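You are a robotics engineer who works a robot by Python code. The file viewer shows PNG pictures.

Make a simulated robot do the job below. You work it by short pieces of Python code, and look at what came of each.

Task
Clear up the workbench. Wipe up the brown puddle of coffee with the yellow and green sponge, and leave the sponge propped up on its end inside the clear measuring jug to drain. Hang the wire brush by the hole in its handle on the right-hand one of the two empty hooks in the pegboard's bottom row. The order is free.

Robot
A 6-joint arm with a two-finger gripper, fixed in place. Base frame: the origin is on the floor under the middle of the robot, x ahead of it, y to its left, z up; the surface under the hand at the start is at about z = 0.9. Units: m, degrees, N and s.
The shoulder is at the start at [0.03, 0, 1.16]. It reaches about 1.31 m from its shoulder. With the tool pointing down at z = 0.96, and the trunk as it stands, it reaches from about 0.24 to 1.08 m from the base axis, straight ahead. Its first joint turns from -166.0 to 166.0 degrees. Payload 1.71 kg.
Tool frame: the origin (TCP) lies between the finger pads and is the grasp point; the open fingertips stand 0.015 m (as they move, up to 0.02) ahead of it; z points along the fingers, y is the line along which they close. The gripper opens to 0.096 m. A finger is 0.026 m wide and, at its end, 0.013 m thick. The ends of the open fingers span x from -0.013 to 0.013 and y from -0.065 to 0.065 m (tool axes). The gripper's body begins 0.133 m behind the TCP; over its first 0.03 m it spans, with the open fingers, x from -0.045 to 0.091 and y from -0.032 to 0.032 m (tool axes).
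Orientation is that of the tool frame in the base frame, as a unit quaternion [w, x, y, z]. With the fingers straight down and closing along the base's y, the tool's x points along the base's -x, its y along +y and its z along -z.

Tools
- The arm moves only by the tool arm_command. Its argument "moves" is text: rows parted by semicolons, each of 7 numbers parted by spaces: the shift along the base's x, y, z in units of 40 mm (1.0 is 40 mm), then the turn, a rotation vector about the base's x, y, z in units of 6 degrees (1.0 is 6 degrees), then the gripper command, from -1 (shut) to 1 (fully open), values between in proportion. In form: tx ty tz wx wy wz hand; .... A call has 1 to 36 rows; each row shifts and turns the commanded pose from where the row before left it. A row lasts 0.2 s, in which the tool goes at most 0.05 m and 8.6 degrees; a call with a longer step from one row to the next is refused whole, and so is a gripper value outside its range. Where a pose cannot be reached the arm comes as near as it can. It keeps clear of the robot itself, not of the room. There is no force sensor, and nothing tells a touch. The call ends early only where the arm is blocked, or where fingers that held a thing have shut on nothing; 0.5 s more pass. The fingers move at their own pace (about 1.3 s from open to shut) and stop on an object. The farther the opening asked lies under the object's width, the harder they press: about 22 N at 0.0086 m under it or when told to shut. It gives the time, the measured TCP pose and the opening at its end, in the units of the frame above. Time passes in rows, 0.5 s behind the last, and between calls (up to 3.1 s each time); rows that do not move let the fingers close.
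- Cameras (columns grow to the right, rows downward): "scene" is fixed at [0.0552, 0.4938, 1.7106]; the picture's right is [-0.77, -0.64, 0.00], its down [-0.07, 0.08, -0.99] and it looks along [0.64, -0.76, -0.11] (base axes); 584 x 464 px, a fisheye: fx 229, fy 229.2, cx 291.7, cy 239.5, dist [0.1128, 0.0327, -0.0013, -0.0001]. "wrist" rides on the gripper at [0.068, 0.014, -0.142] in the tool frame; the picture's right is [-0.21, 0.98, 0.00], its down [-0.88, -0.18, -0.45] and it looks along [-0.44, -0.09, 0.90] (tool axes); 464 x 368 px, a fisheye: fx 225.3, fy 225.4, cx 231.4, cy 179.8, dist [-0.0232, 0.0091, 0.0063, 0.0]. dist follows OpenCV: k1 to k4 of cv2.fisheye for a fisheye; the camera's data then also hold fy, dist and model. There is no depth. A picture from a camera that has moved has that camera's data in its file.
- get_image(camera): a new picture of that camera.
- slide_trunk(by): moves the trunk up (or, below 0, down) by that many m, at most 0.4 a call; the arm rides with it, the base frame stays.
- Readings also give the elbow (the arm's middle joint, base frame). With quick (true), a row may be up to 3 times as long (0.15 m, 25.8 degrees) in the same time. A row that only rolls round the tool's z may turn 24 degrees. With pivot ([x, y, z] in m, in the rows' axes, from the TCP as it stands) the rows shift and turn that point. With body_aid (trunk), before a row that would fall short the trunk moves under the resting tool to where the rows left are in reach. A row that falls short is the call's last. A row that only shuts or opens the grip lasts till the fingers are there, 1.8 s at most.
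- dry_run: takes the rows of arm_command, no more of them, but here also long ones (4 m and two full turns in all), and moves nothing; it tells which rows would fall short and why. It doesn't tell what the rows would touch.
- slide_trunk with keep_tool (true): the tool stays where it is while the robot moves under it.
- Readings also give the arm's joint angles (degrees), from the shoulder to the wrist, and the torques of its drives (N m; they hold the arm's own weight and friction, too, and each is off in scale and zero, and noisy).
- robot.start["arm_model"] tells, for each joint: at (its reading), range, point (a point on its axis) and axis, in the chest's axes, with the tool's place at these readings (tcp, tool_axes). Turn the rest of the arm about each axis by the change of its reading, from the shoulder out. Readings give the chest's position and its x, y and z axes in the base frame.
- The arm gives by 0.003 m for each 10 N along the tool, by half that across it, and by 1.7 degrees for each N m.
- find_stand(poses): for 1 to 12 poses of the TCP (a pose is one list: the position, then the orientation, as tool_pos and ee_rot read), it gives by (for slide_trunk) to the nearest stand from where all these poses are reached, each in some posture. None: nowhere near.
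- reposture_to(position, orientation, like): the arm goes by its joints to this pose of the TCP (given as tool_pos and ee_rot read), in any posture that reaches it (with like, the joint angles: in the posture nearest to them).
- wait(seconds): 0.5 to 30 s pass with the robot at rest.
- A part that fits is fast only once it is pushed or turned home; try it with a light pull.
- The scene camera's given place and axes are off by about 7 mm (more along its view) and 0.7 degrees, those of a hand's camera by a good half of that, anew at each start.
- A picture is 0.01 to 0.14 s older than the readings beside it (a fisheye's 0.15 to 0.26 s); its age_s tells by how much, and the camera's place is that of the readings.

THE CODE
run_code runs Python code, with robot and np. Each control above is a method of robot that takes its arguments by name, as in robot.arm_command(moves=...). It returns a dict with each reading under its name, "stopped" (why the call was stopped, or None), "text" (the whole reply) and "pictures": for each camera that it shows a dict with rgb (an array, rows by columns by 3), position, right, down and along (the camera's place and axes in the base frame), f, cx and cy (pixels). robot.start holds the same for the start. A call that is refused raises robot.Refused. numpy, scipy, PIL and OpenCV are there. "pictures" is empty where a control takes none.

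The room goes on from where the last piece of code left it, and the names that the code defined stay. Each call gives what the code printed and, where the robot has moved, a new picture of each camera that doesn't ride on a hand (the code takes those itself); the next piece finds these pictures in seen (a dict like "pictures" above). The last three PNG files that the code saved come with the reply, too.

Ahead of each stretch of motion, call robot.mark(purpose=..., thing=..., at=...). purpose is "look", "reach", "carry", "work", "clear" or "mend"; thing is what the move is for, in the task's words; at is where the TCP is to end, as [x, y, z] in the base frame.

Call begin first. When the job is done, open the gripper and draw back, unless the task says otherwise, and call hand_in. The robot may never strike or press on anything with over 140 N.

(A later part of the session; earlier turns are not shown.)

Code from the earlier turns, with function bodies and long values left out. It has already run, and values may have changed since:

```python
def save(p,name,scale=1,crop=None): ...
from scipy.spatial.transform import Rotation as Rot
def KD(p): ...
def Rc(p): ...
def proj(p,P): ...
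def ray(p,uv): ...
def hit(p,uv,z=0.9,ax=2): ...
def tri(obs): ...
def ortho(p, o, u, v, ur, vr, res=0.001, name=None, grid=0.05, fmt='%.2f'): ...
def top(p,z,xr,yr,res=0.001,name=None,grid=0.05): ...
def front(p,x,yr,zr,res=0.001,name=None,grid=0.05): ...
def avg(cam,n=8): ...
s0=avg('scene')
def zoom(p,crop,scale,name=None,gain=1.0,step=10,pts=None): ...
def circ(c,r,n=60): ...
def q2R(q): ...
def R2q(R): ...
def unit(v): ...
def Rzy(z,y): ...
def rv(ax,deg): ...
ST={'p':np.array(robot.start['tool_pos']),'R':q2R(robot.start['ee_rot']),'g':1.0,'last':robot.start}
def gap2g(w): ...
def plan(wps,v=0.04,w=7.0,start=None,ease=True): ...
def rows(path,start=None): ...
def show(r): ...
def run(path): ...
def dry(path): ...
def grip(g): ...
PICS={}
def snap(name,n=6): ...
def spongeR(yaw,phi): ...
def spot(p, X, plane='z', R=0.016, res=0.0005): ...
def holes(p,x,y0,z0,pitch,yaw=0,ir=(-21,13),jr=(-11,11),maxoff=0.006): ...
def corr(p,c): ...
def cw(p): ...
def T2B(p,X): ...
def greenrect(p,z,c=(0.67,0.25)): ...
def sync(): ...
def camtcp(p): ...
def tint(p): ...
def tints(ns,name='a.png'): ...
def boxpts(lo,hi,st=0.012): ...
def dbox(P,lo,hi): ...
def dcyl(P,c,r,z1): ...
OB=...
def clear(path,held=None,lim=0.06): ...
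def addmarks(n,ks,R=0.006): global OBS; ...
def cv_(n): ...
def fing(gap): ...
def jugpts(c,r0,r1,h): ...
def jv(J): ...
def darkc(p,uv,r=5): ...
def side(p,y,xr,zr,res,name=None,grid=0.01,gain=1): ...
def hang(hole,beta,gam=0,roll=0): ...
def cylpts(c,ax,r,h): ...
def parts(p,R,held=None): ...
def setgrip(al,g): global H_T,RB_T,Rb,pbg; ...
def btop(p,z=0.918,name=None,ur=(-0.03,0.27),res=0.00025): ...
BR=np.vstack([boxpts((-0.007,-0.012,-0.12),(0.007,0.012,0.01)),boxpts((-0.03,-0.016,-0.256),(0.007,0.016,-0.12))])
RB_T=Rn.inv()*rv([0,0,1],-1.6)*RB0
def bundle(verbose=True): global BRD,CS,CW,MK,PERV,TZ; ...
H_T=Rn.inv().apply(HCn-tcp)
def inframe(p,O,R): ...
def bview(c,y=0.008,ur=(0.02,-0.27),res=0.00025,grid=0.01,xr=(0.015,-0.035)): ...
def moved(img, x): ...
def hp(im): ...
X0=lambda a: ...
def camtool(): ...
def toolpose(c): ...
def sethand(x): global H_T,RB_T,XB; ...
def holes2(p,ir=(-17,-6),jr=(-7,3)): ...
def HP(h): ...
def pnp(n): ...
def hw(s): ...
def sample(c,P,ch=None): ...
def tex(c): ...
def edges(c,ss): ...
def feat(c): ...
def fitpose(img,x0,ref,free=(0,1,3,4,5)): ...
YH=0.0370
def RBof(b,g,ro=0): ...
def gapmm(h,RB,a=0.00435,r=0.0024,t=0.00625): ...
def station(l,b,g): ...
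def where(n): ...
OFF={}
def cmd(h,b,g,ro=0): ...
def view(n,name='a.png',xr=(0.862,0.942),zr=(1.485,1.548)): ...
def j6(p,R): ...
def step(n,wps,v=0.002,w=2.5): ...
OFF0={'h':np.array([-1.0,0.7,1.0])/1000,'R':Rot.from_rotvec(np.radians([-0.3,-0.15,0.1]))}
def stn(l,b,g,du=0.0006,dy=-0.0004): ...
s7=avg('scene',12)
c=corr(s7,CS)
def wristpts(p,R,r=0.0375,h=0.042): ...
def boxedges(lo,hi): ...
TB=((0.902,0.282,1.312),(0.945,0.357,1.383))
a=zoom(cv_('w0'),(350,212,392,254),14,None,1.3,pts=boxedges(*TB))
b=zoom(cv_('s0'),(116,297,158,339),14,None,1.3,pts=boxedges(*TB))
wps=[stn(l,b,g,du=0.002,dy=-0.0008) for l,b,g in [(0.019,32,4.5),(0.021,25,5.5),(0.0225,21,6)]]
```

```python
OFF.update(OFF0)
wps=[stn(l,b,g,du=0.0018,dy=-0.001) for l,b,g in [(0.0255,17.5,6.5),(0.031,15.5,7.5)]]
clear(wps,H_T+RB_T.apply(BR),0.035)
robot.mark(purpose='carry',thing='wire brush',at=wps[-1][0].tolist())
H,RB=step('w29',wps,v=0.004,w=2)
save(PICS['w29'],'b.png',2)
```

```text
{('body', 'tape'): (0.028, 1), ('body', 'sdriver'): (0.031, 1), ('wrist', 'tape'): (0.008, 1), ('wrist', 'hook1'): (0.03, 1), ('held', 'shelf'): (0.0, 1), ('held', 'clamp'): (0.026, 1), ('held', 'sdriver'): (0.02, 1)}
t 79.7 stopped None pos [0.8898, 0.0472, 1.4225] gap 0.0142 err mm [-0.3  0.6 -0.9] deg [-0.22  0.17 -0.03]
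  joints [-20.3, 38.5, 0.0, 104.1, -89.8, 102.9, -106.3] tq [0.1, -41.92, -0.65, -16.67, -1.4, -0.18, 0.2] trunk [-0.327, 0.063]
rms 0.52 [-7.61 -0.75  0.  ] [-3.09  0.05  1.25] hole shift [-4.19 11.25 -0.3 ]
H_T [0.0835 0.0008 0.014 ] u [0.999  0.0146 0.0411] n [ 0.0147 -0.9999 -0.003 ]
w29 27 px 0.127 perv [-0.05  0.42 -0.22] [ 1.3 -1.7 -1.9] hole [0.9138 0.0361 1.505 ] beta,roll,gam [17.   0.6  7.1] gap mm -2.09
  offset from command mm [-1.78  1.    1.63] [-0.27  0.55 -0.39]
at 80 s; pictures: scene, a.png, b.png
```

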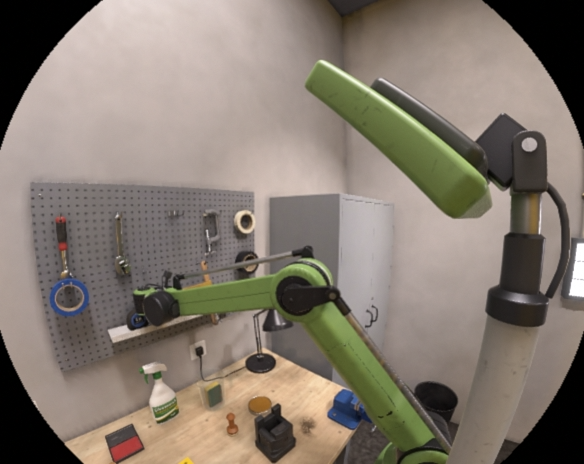

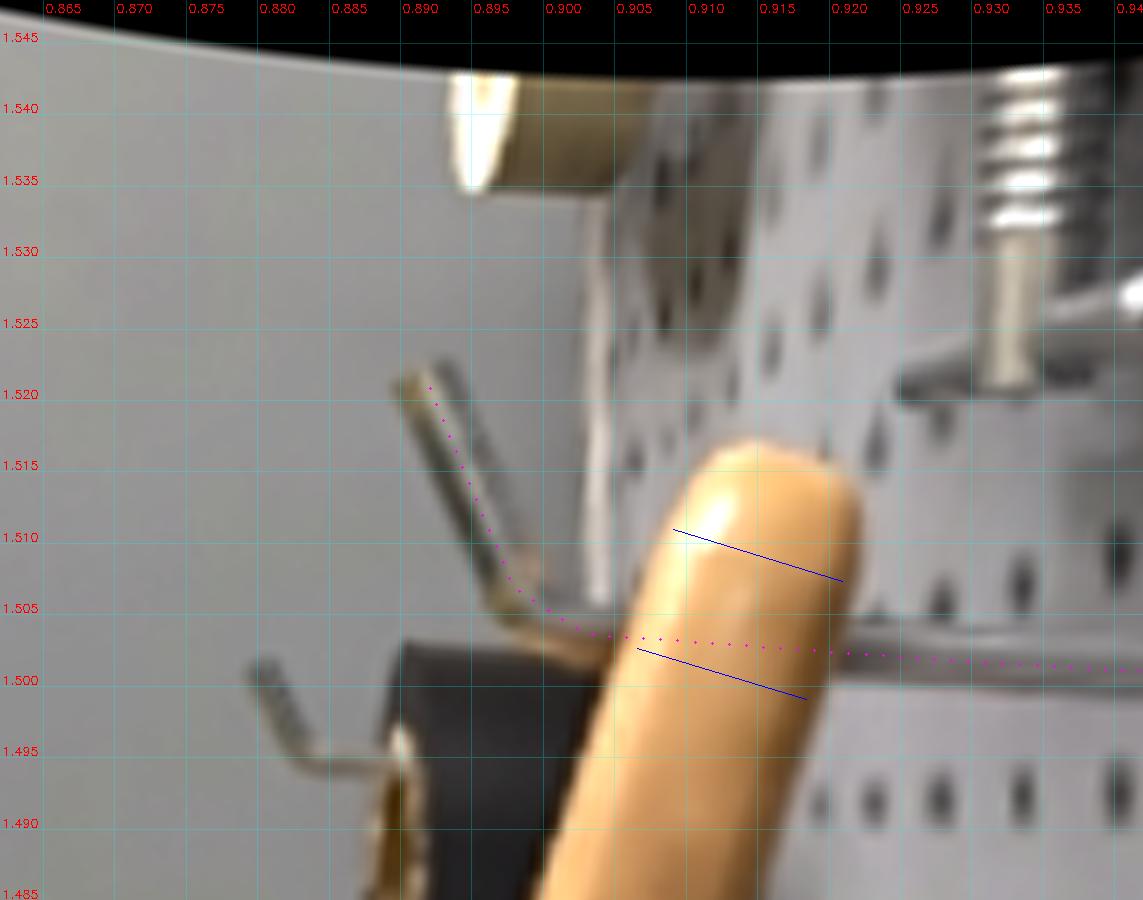

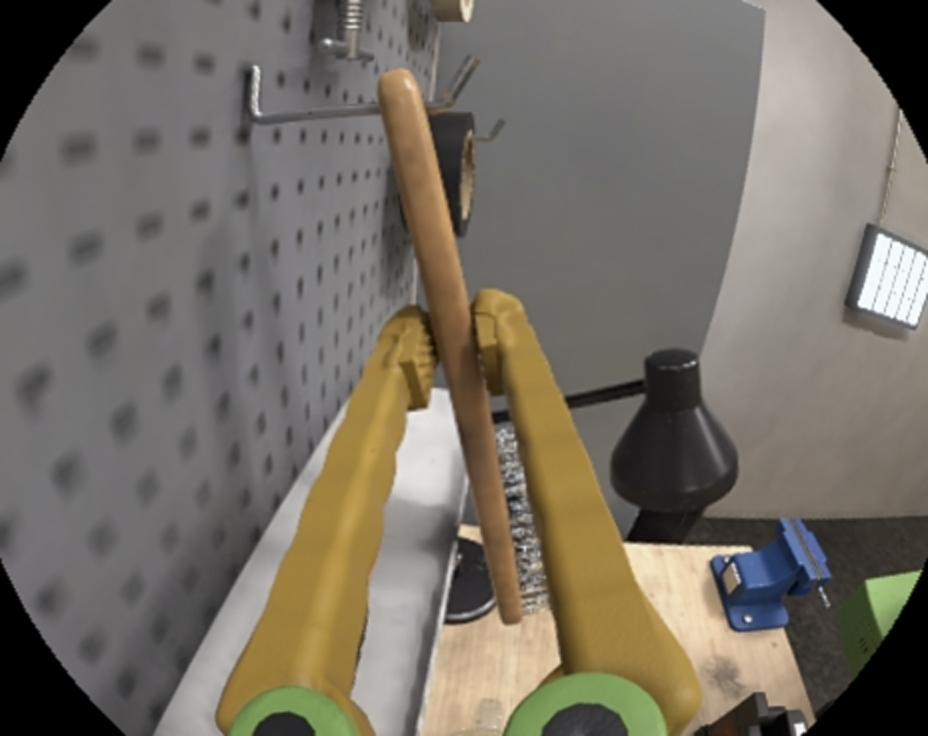

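```python
robot.mark(purpose='clear',thing='wire brush',at=ST['p'].tolist())
g4=gap2g(0.042); grip(g4)
w30=snap('w30',8); save(w30,'a.png',2.3); s8=avg('scene'); zoom(s8,(120,230,270,345),7,'b.png')
```

```text
t 80.4 stopped None pos [0.8897, 0.0471, 1.4225] gap 0.0417 err mm [-0.4  0.5 -0.9] deg [-0.31  0.32 -0.2 ]
  joints [-20.3, 38.5, 0.0, 104.1, -89.8, 102.9, -106.4] tq [-0.23, -40.33, -0.52, -16.34, -1.14, -0.13, 0.24] trunk [-0.327, 0.063]
at 80 s; pictures: scene, a.png, b.png
```

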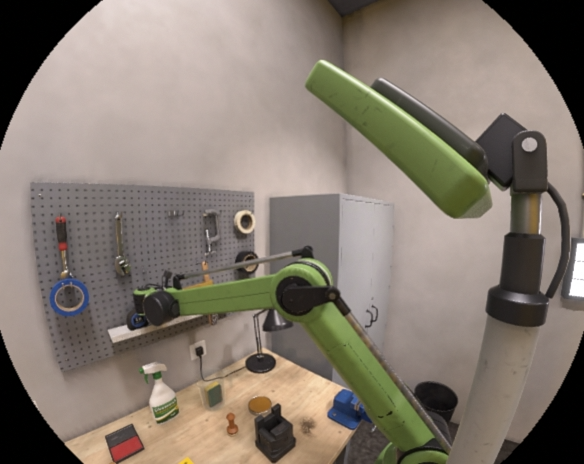

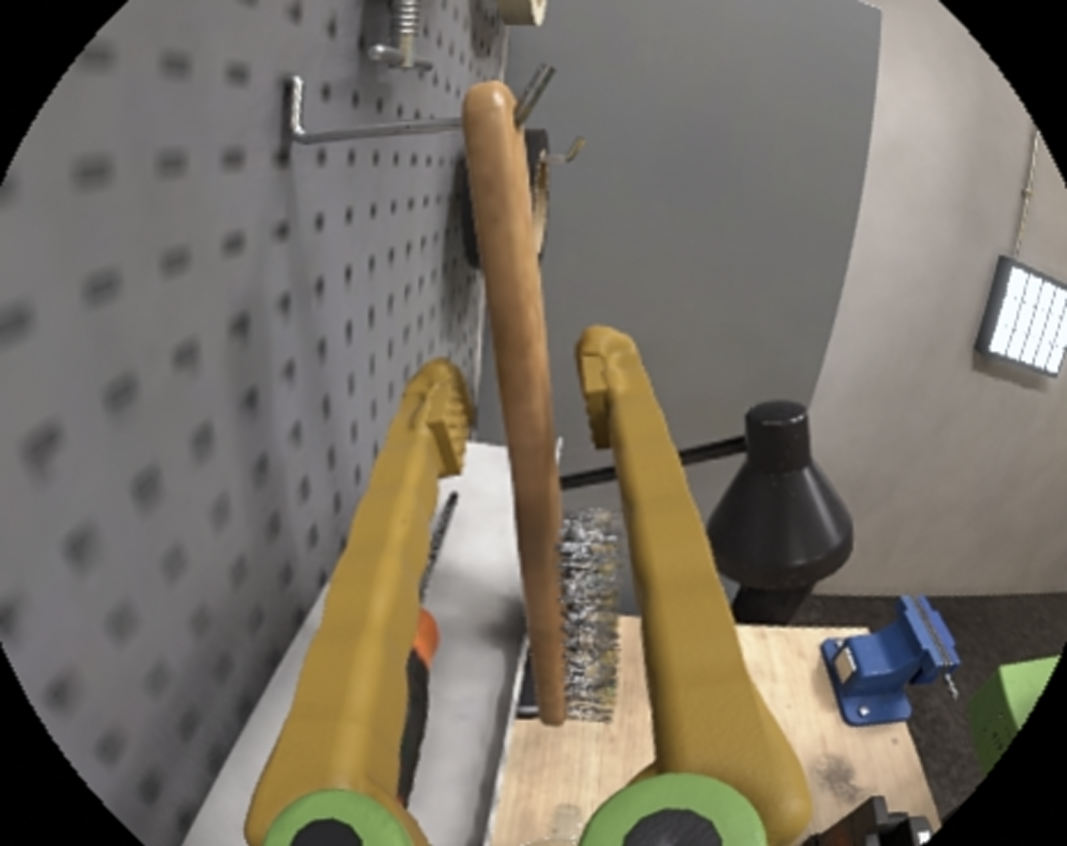

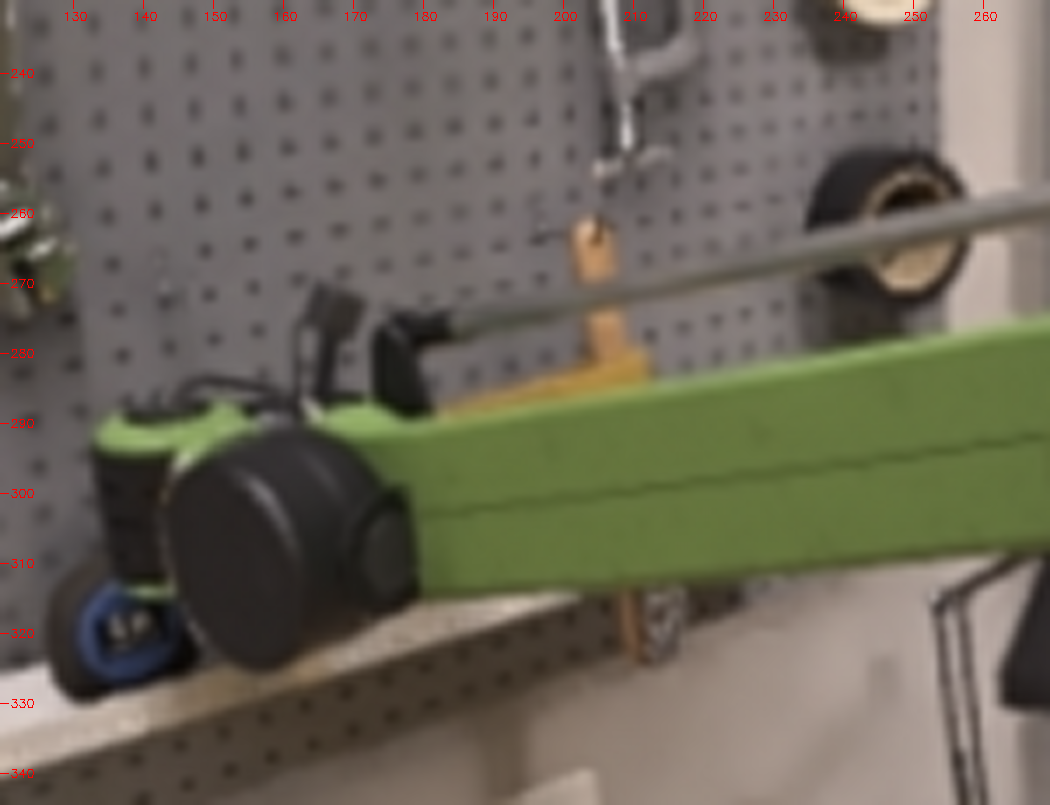

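```python
p0,R0=ST['p'].copy(),ST['R']
pend=np.array([0.68,0.10,1.56])
pa=plan([(p0-R0.apply([0,0,0.045])+[-0.001,0,0.003],R0,g4)],v=0.015)
pb=plan([([0.84,0.10,1.445],rv([0,0,1],5)*R0,g4),(pend,rv([0,0,1],30)*R0,1)],v=0.035,start=pa[-1])
OB['brush']=lambda P:dbox(RBof(12,0).inv().apply(P-[0.906,YH,1.504]),(-0.008,-0.016,-0.26),(0.008,0.016,0.012))
clear(pa+pb,fing(0.042),0.03); r=dry(pa+pb)
if 'every row' in r['text']:
    robot.mark(purpose='clear',thing='wire brush',at=pend.tolist())
    run(pa+pb); w31=snap('w31',8); save(w31,'a.png',2.3); s9=avg('scene',12); save(s9,'b.png',3,(0,160,400,464))
```

```text
{('body', 'tape'): (0.027, 0), ('body', 'hook1'): (-0.002, 4), ('wrist', 'tape'): (0.009, 0), ('held', 'brush'): (0.01, 0)}
every row is in reach
t 83.7 stopped None pos [0.6796, 0.0997, 1.5589] gap 0.096 err mm [-0.4 -0.3 -1.1] deg [-0.21  0.04 -0.05]
  joints [-32.4, 0.9, 0.0, 101.2, -90.2, 85.1, -106.4] tq [-0.37, -19.53, -0.47, -16.95, -1.21, -0.2, 0.21] trunk [-0.327, 0.063]
at 84 s; pictures: scene, a.png, b.png
```

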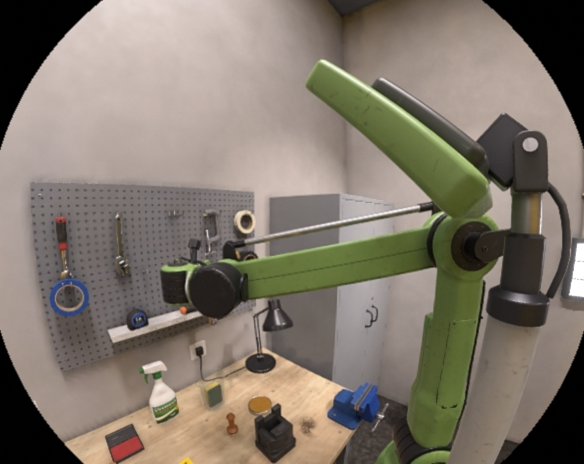

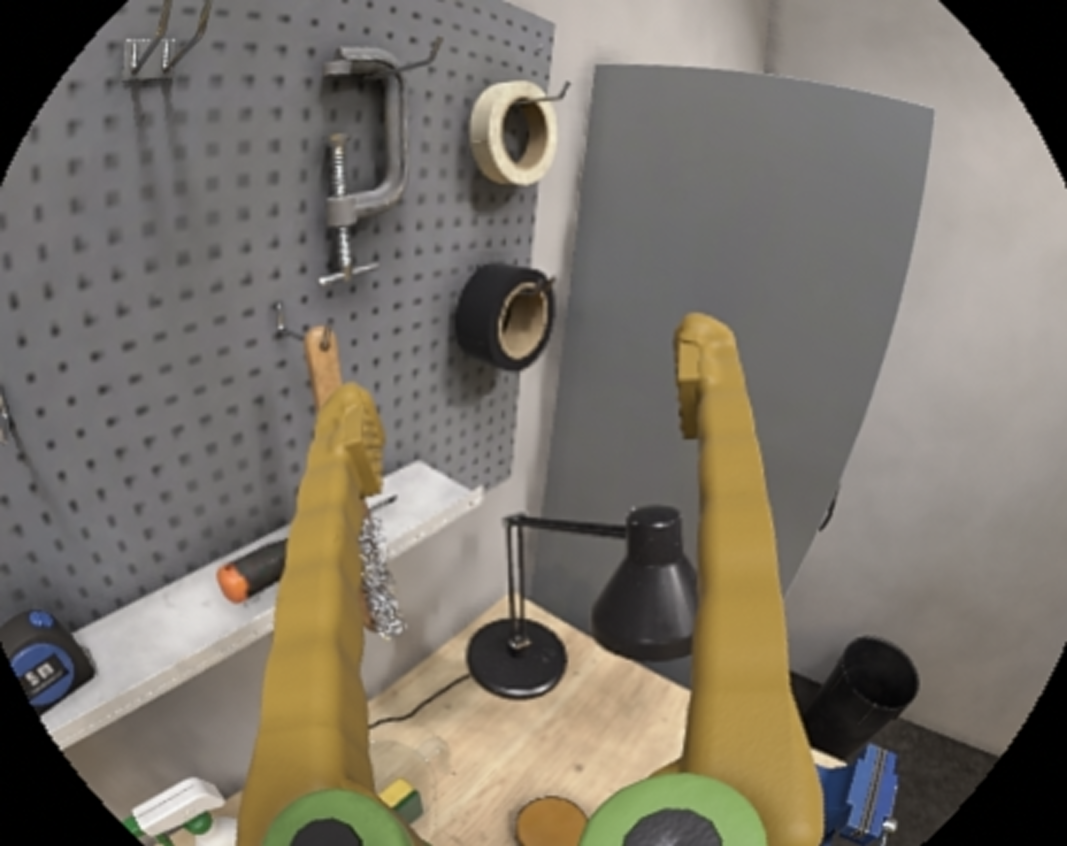

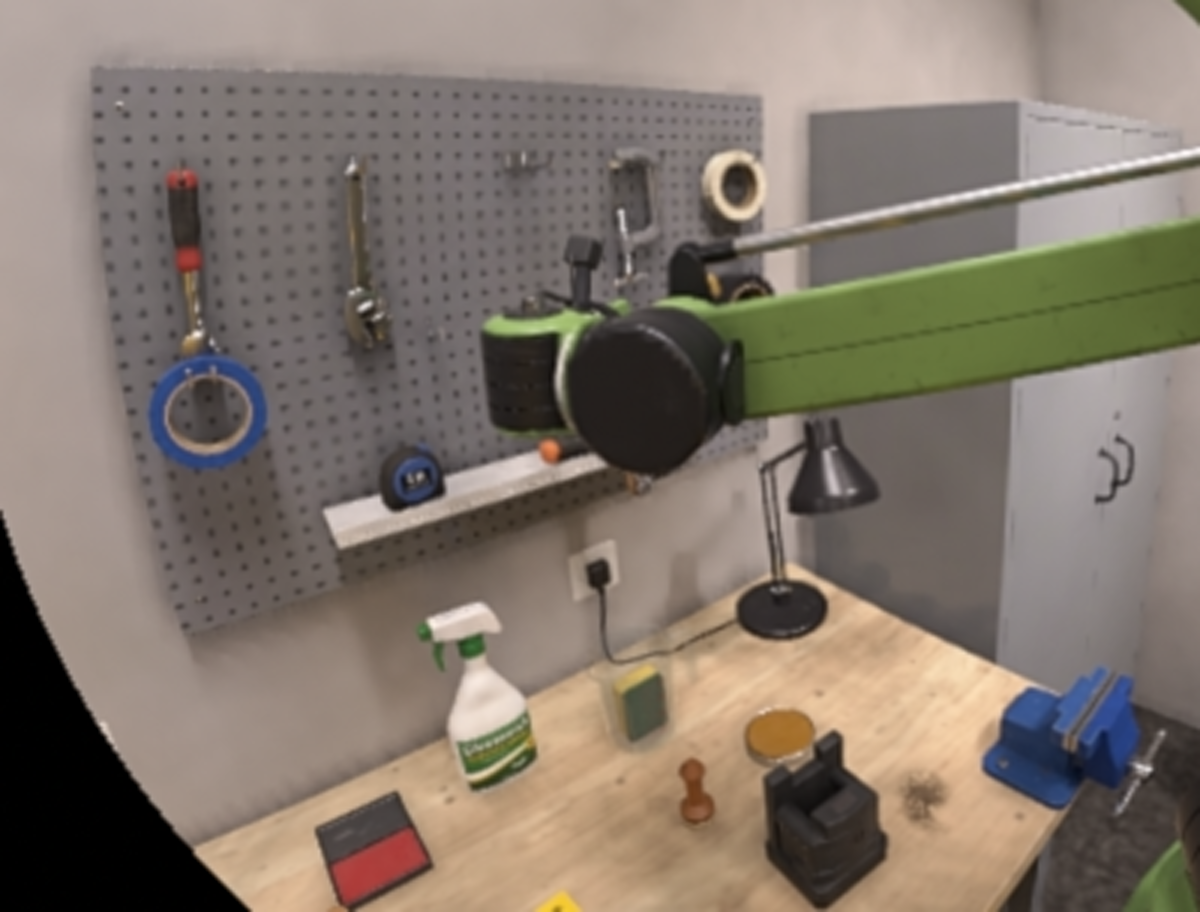

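```python
a=np.asarray(s0['rgb'],float); b=np.asarray(s9['rgb'],float); k=np.median(a[150:460,20:150]+1)/np.median(b[150:460,20:150]+1)
d=np.clip(np.abs(a-b*k).max(2)*5,0,255).astype(np.uint8); save(d,'a.png',3,(0,160,400,464))
save(np.hstack([zoom(s0,(110,250,160,290),10,None,2),zoom(s9,(110,250,160,290),10,None,2)]),'b.png')
zoom(w31,(105,115,175,180),12,'c.png')
CAMB=np.vstack([boxpts((0.04,-0.004,-0.175),(0.093,0.033,-0.133)),boxpts((-0.045,-0.033,-0.165),(0.045,0.033,-0.133)),cylpts(np.array([0,0,-0.19]),[0,0,1],0.037,0.03)])
print('gap to left hook with the camera at its real side',min(OB['hook1'](p+R.apply(CAMB)).min() for p,R,g in pa+pb))
```

```text
gap to left hook with the camera at its real side 0.01977059882498643
at 84 s; pictures: a.png, b.png, c.png
```

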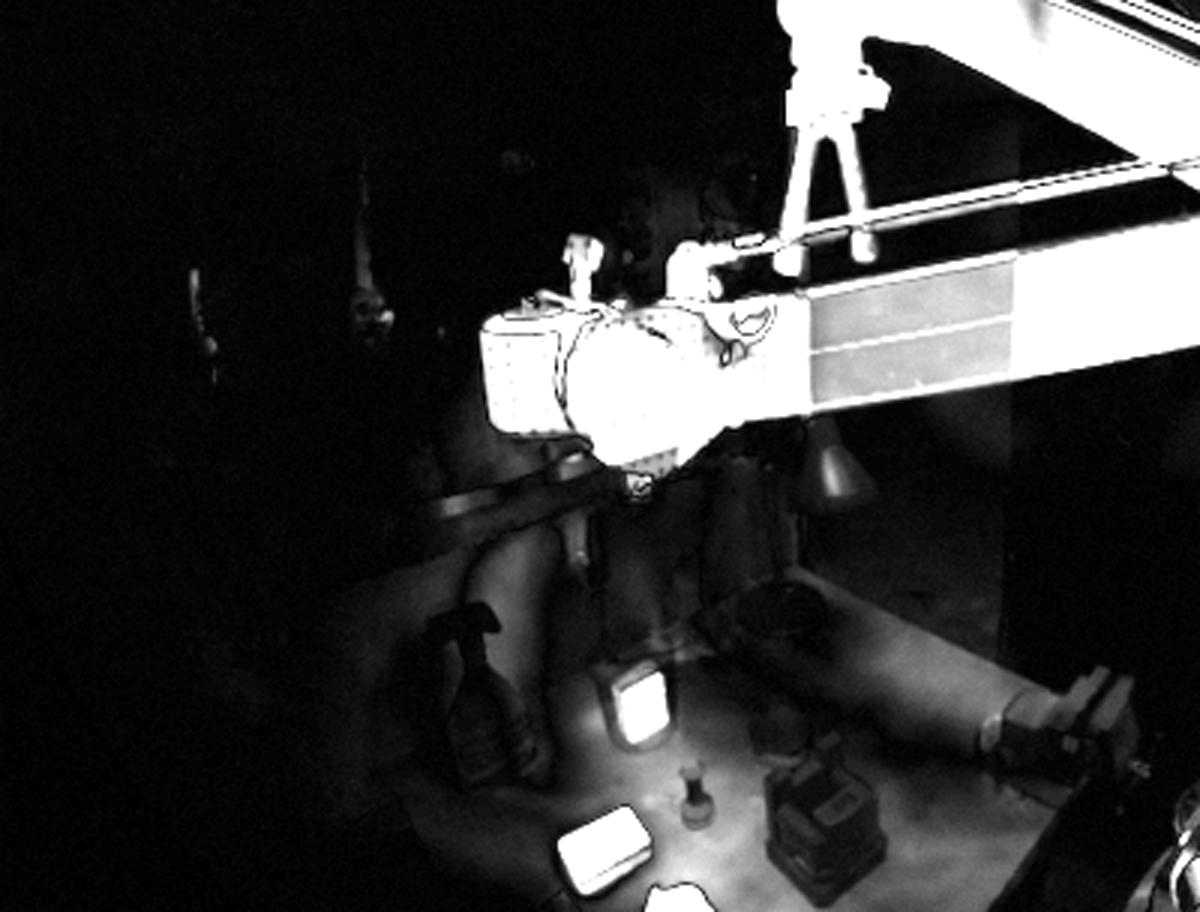

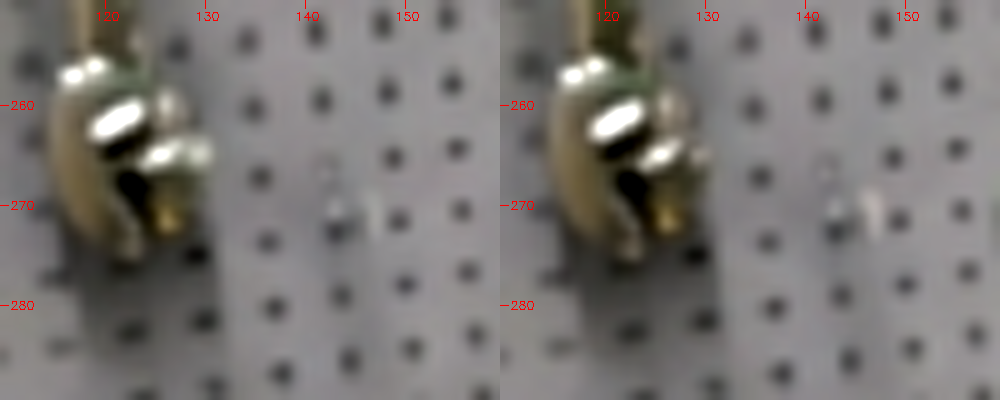

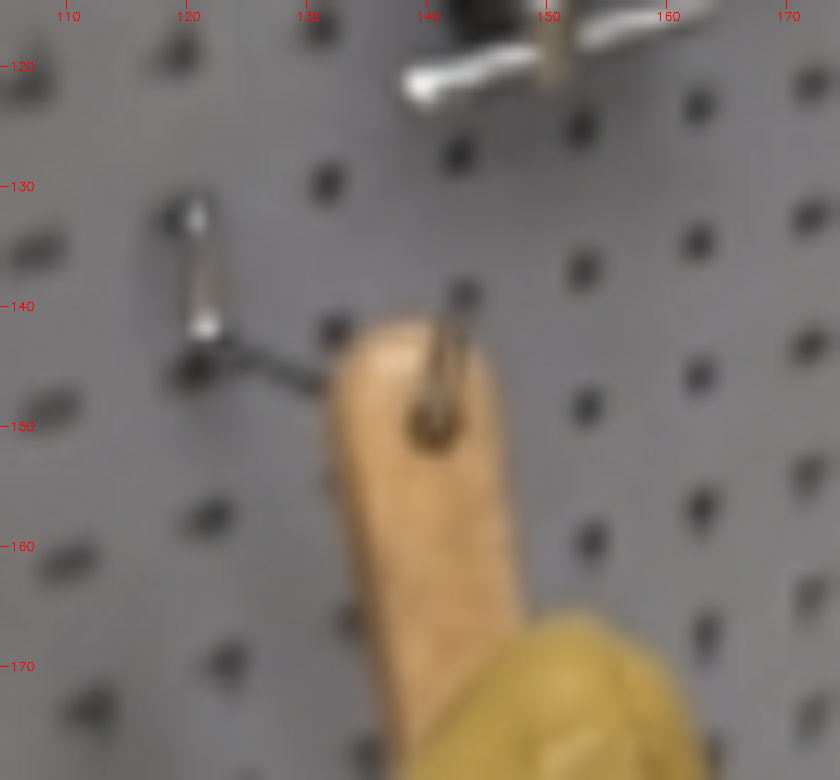

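Request:
hand_in()

```text
Handed in.
```

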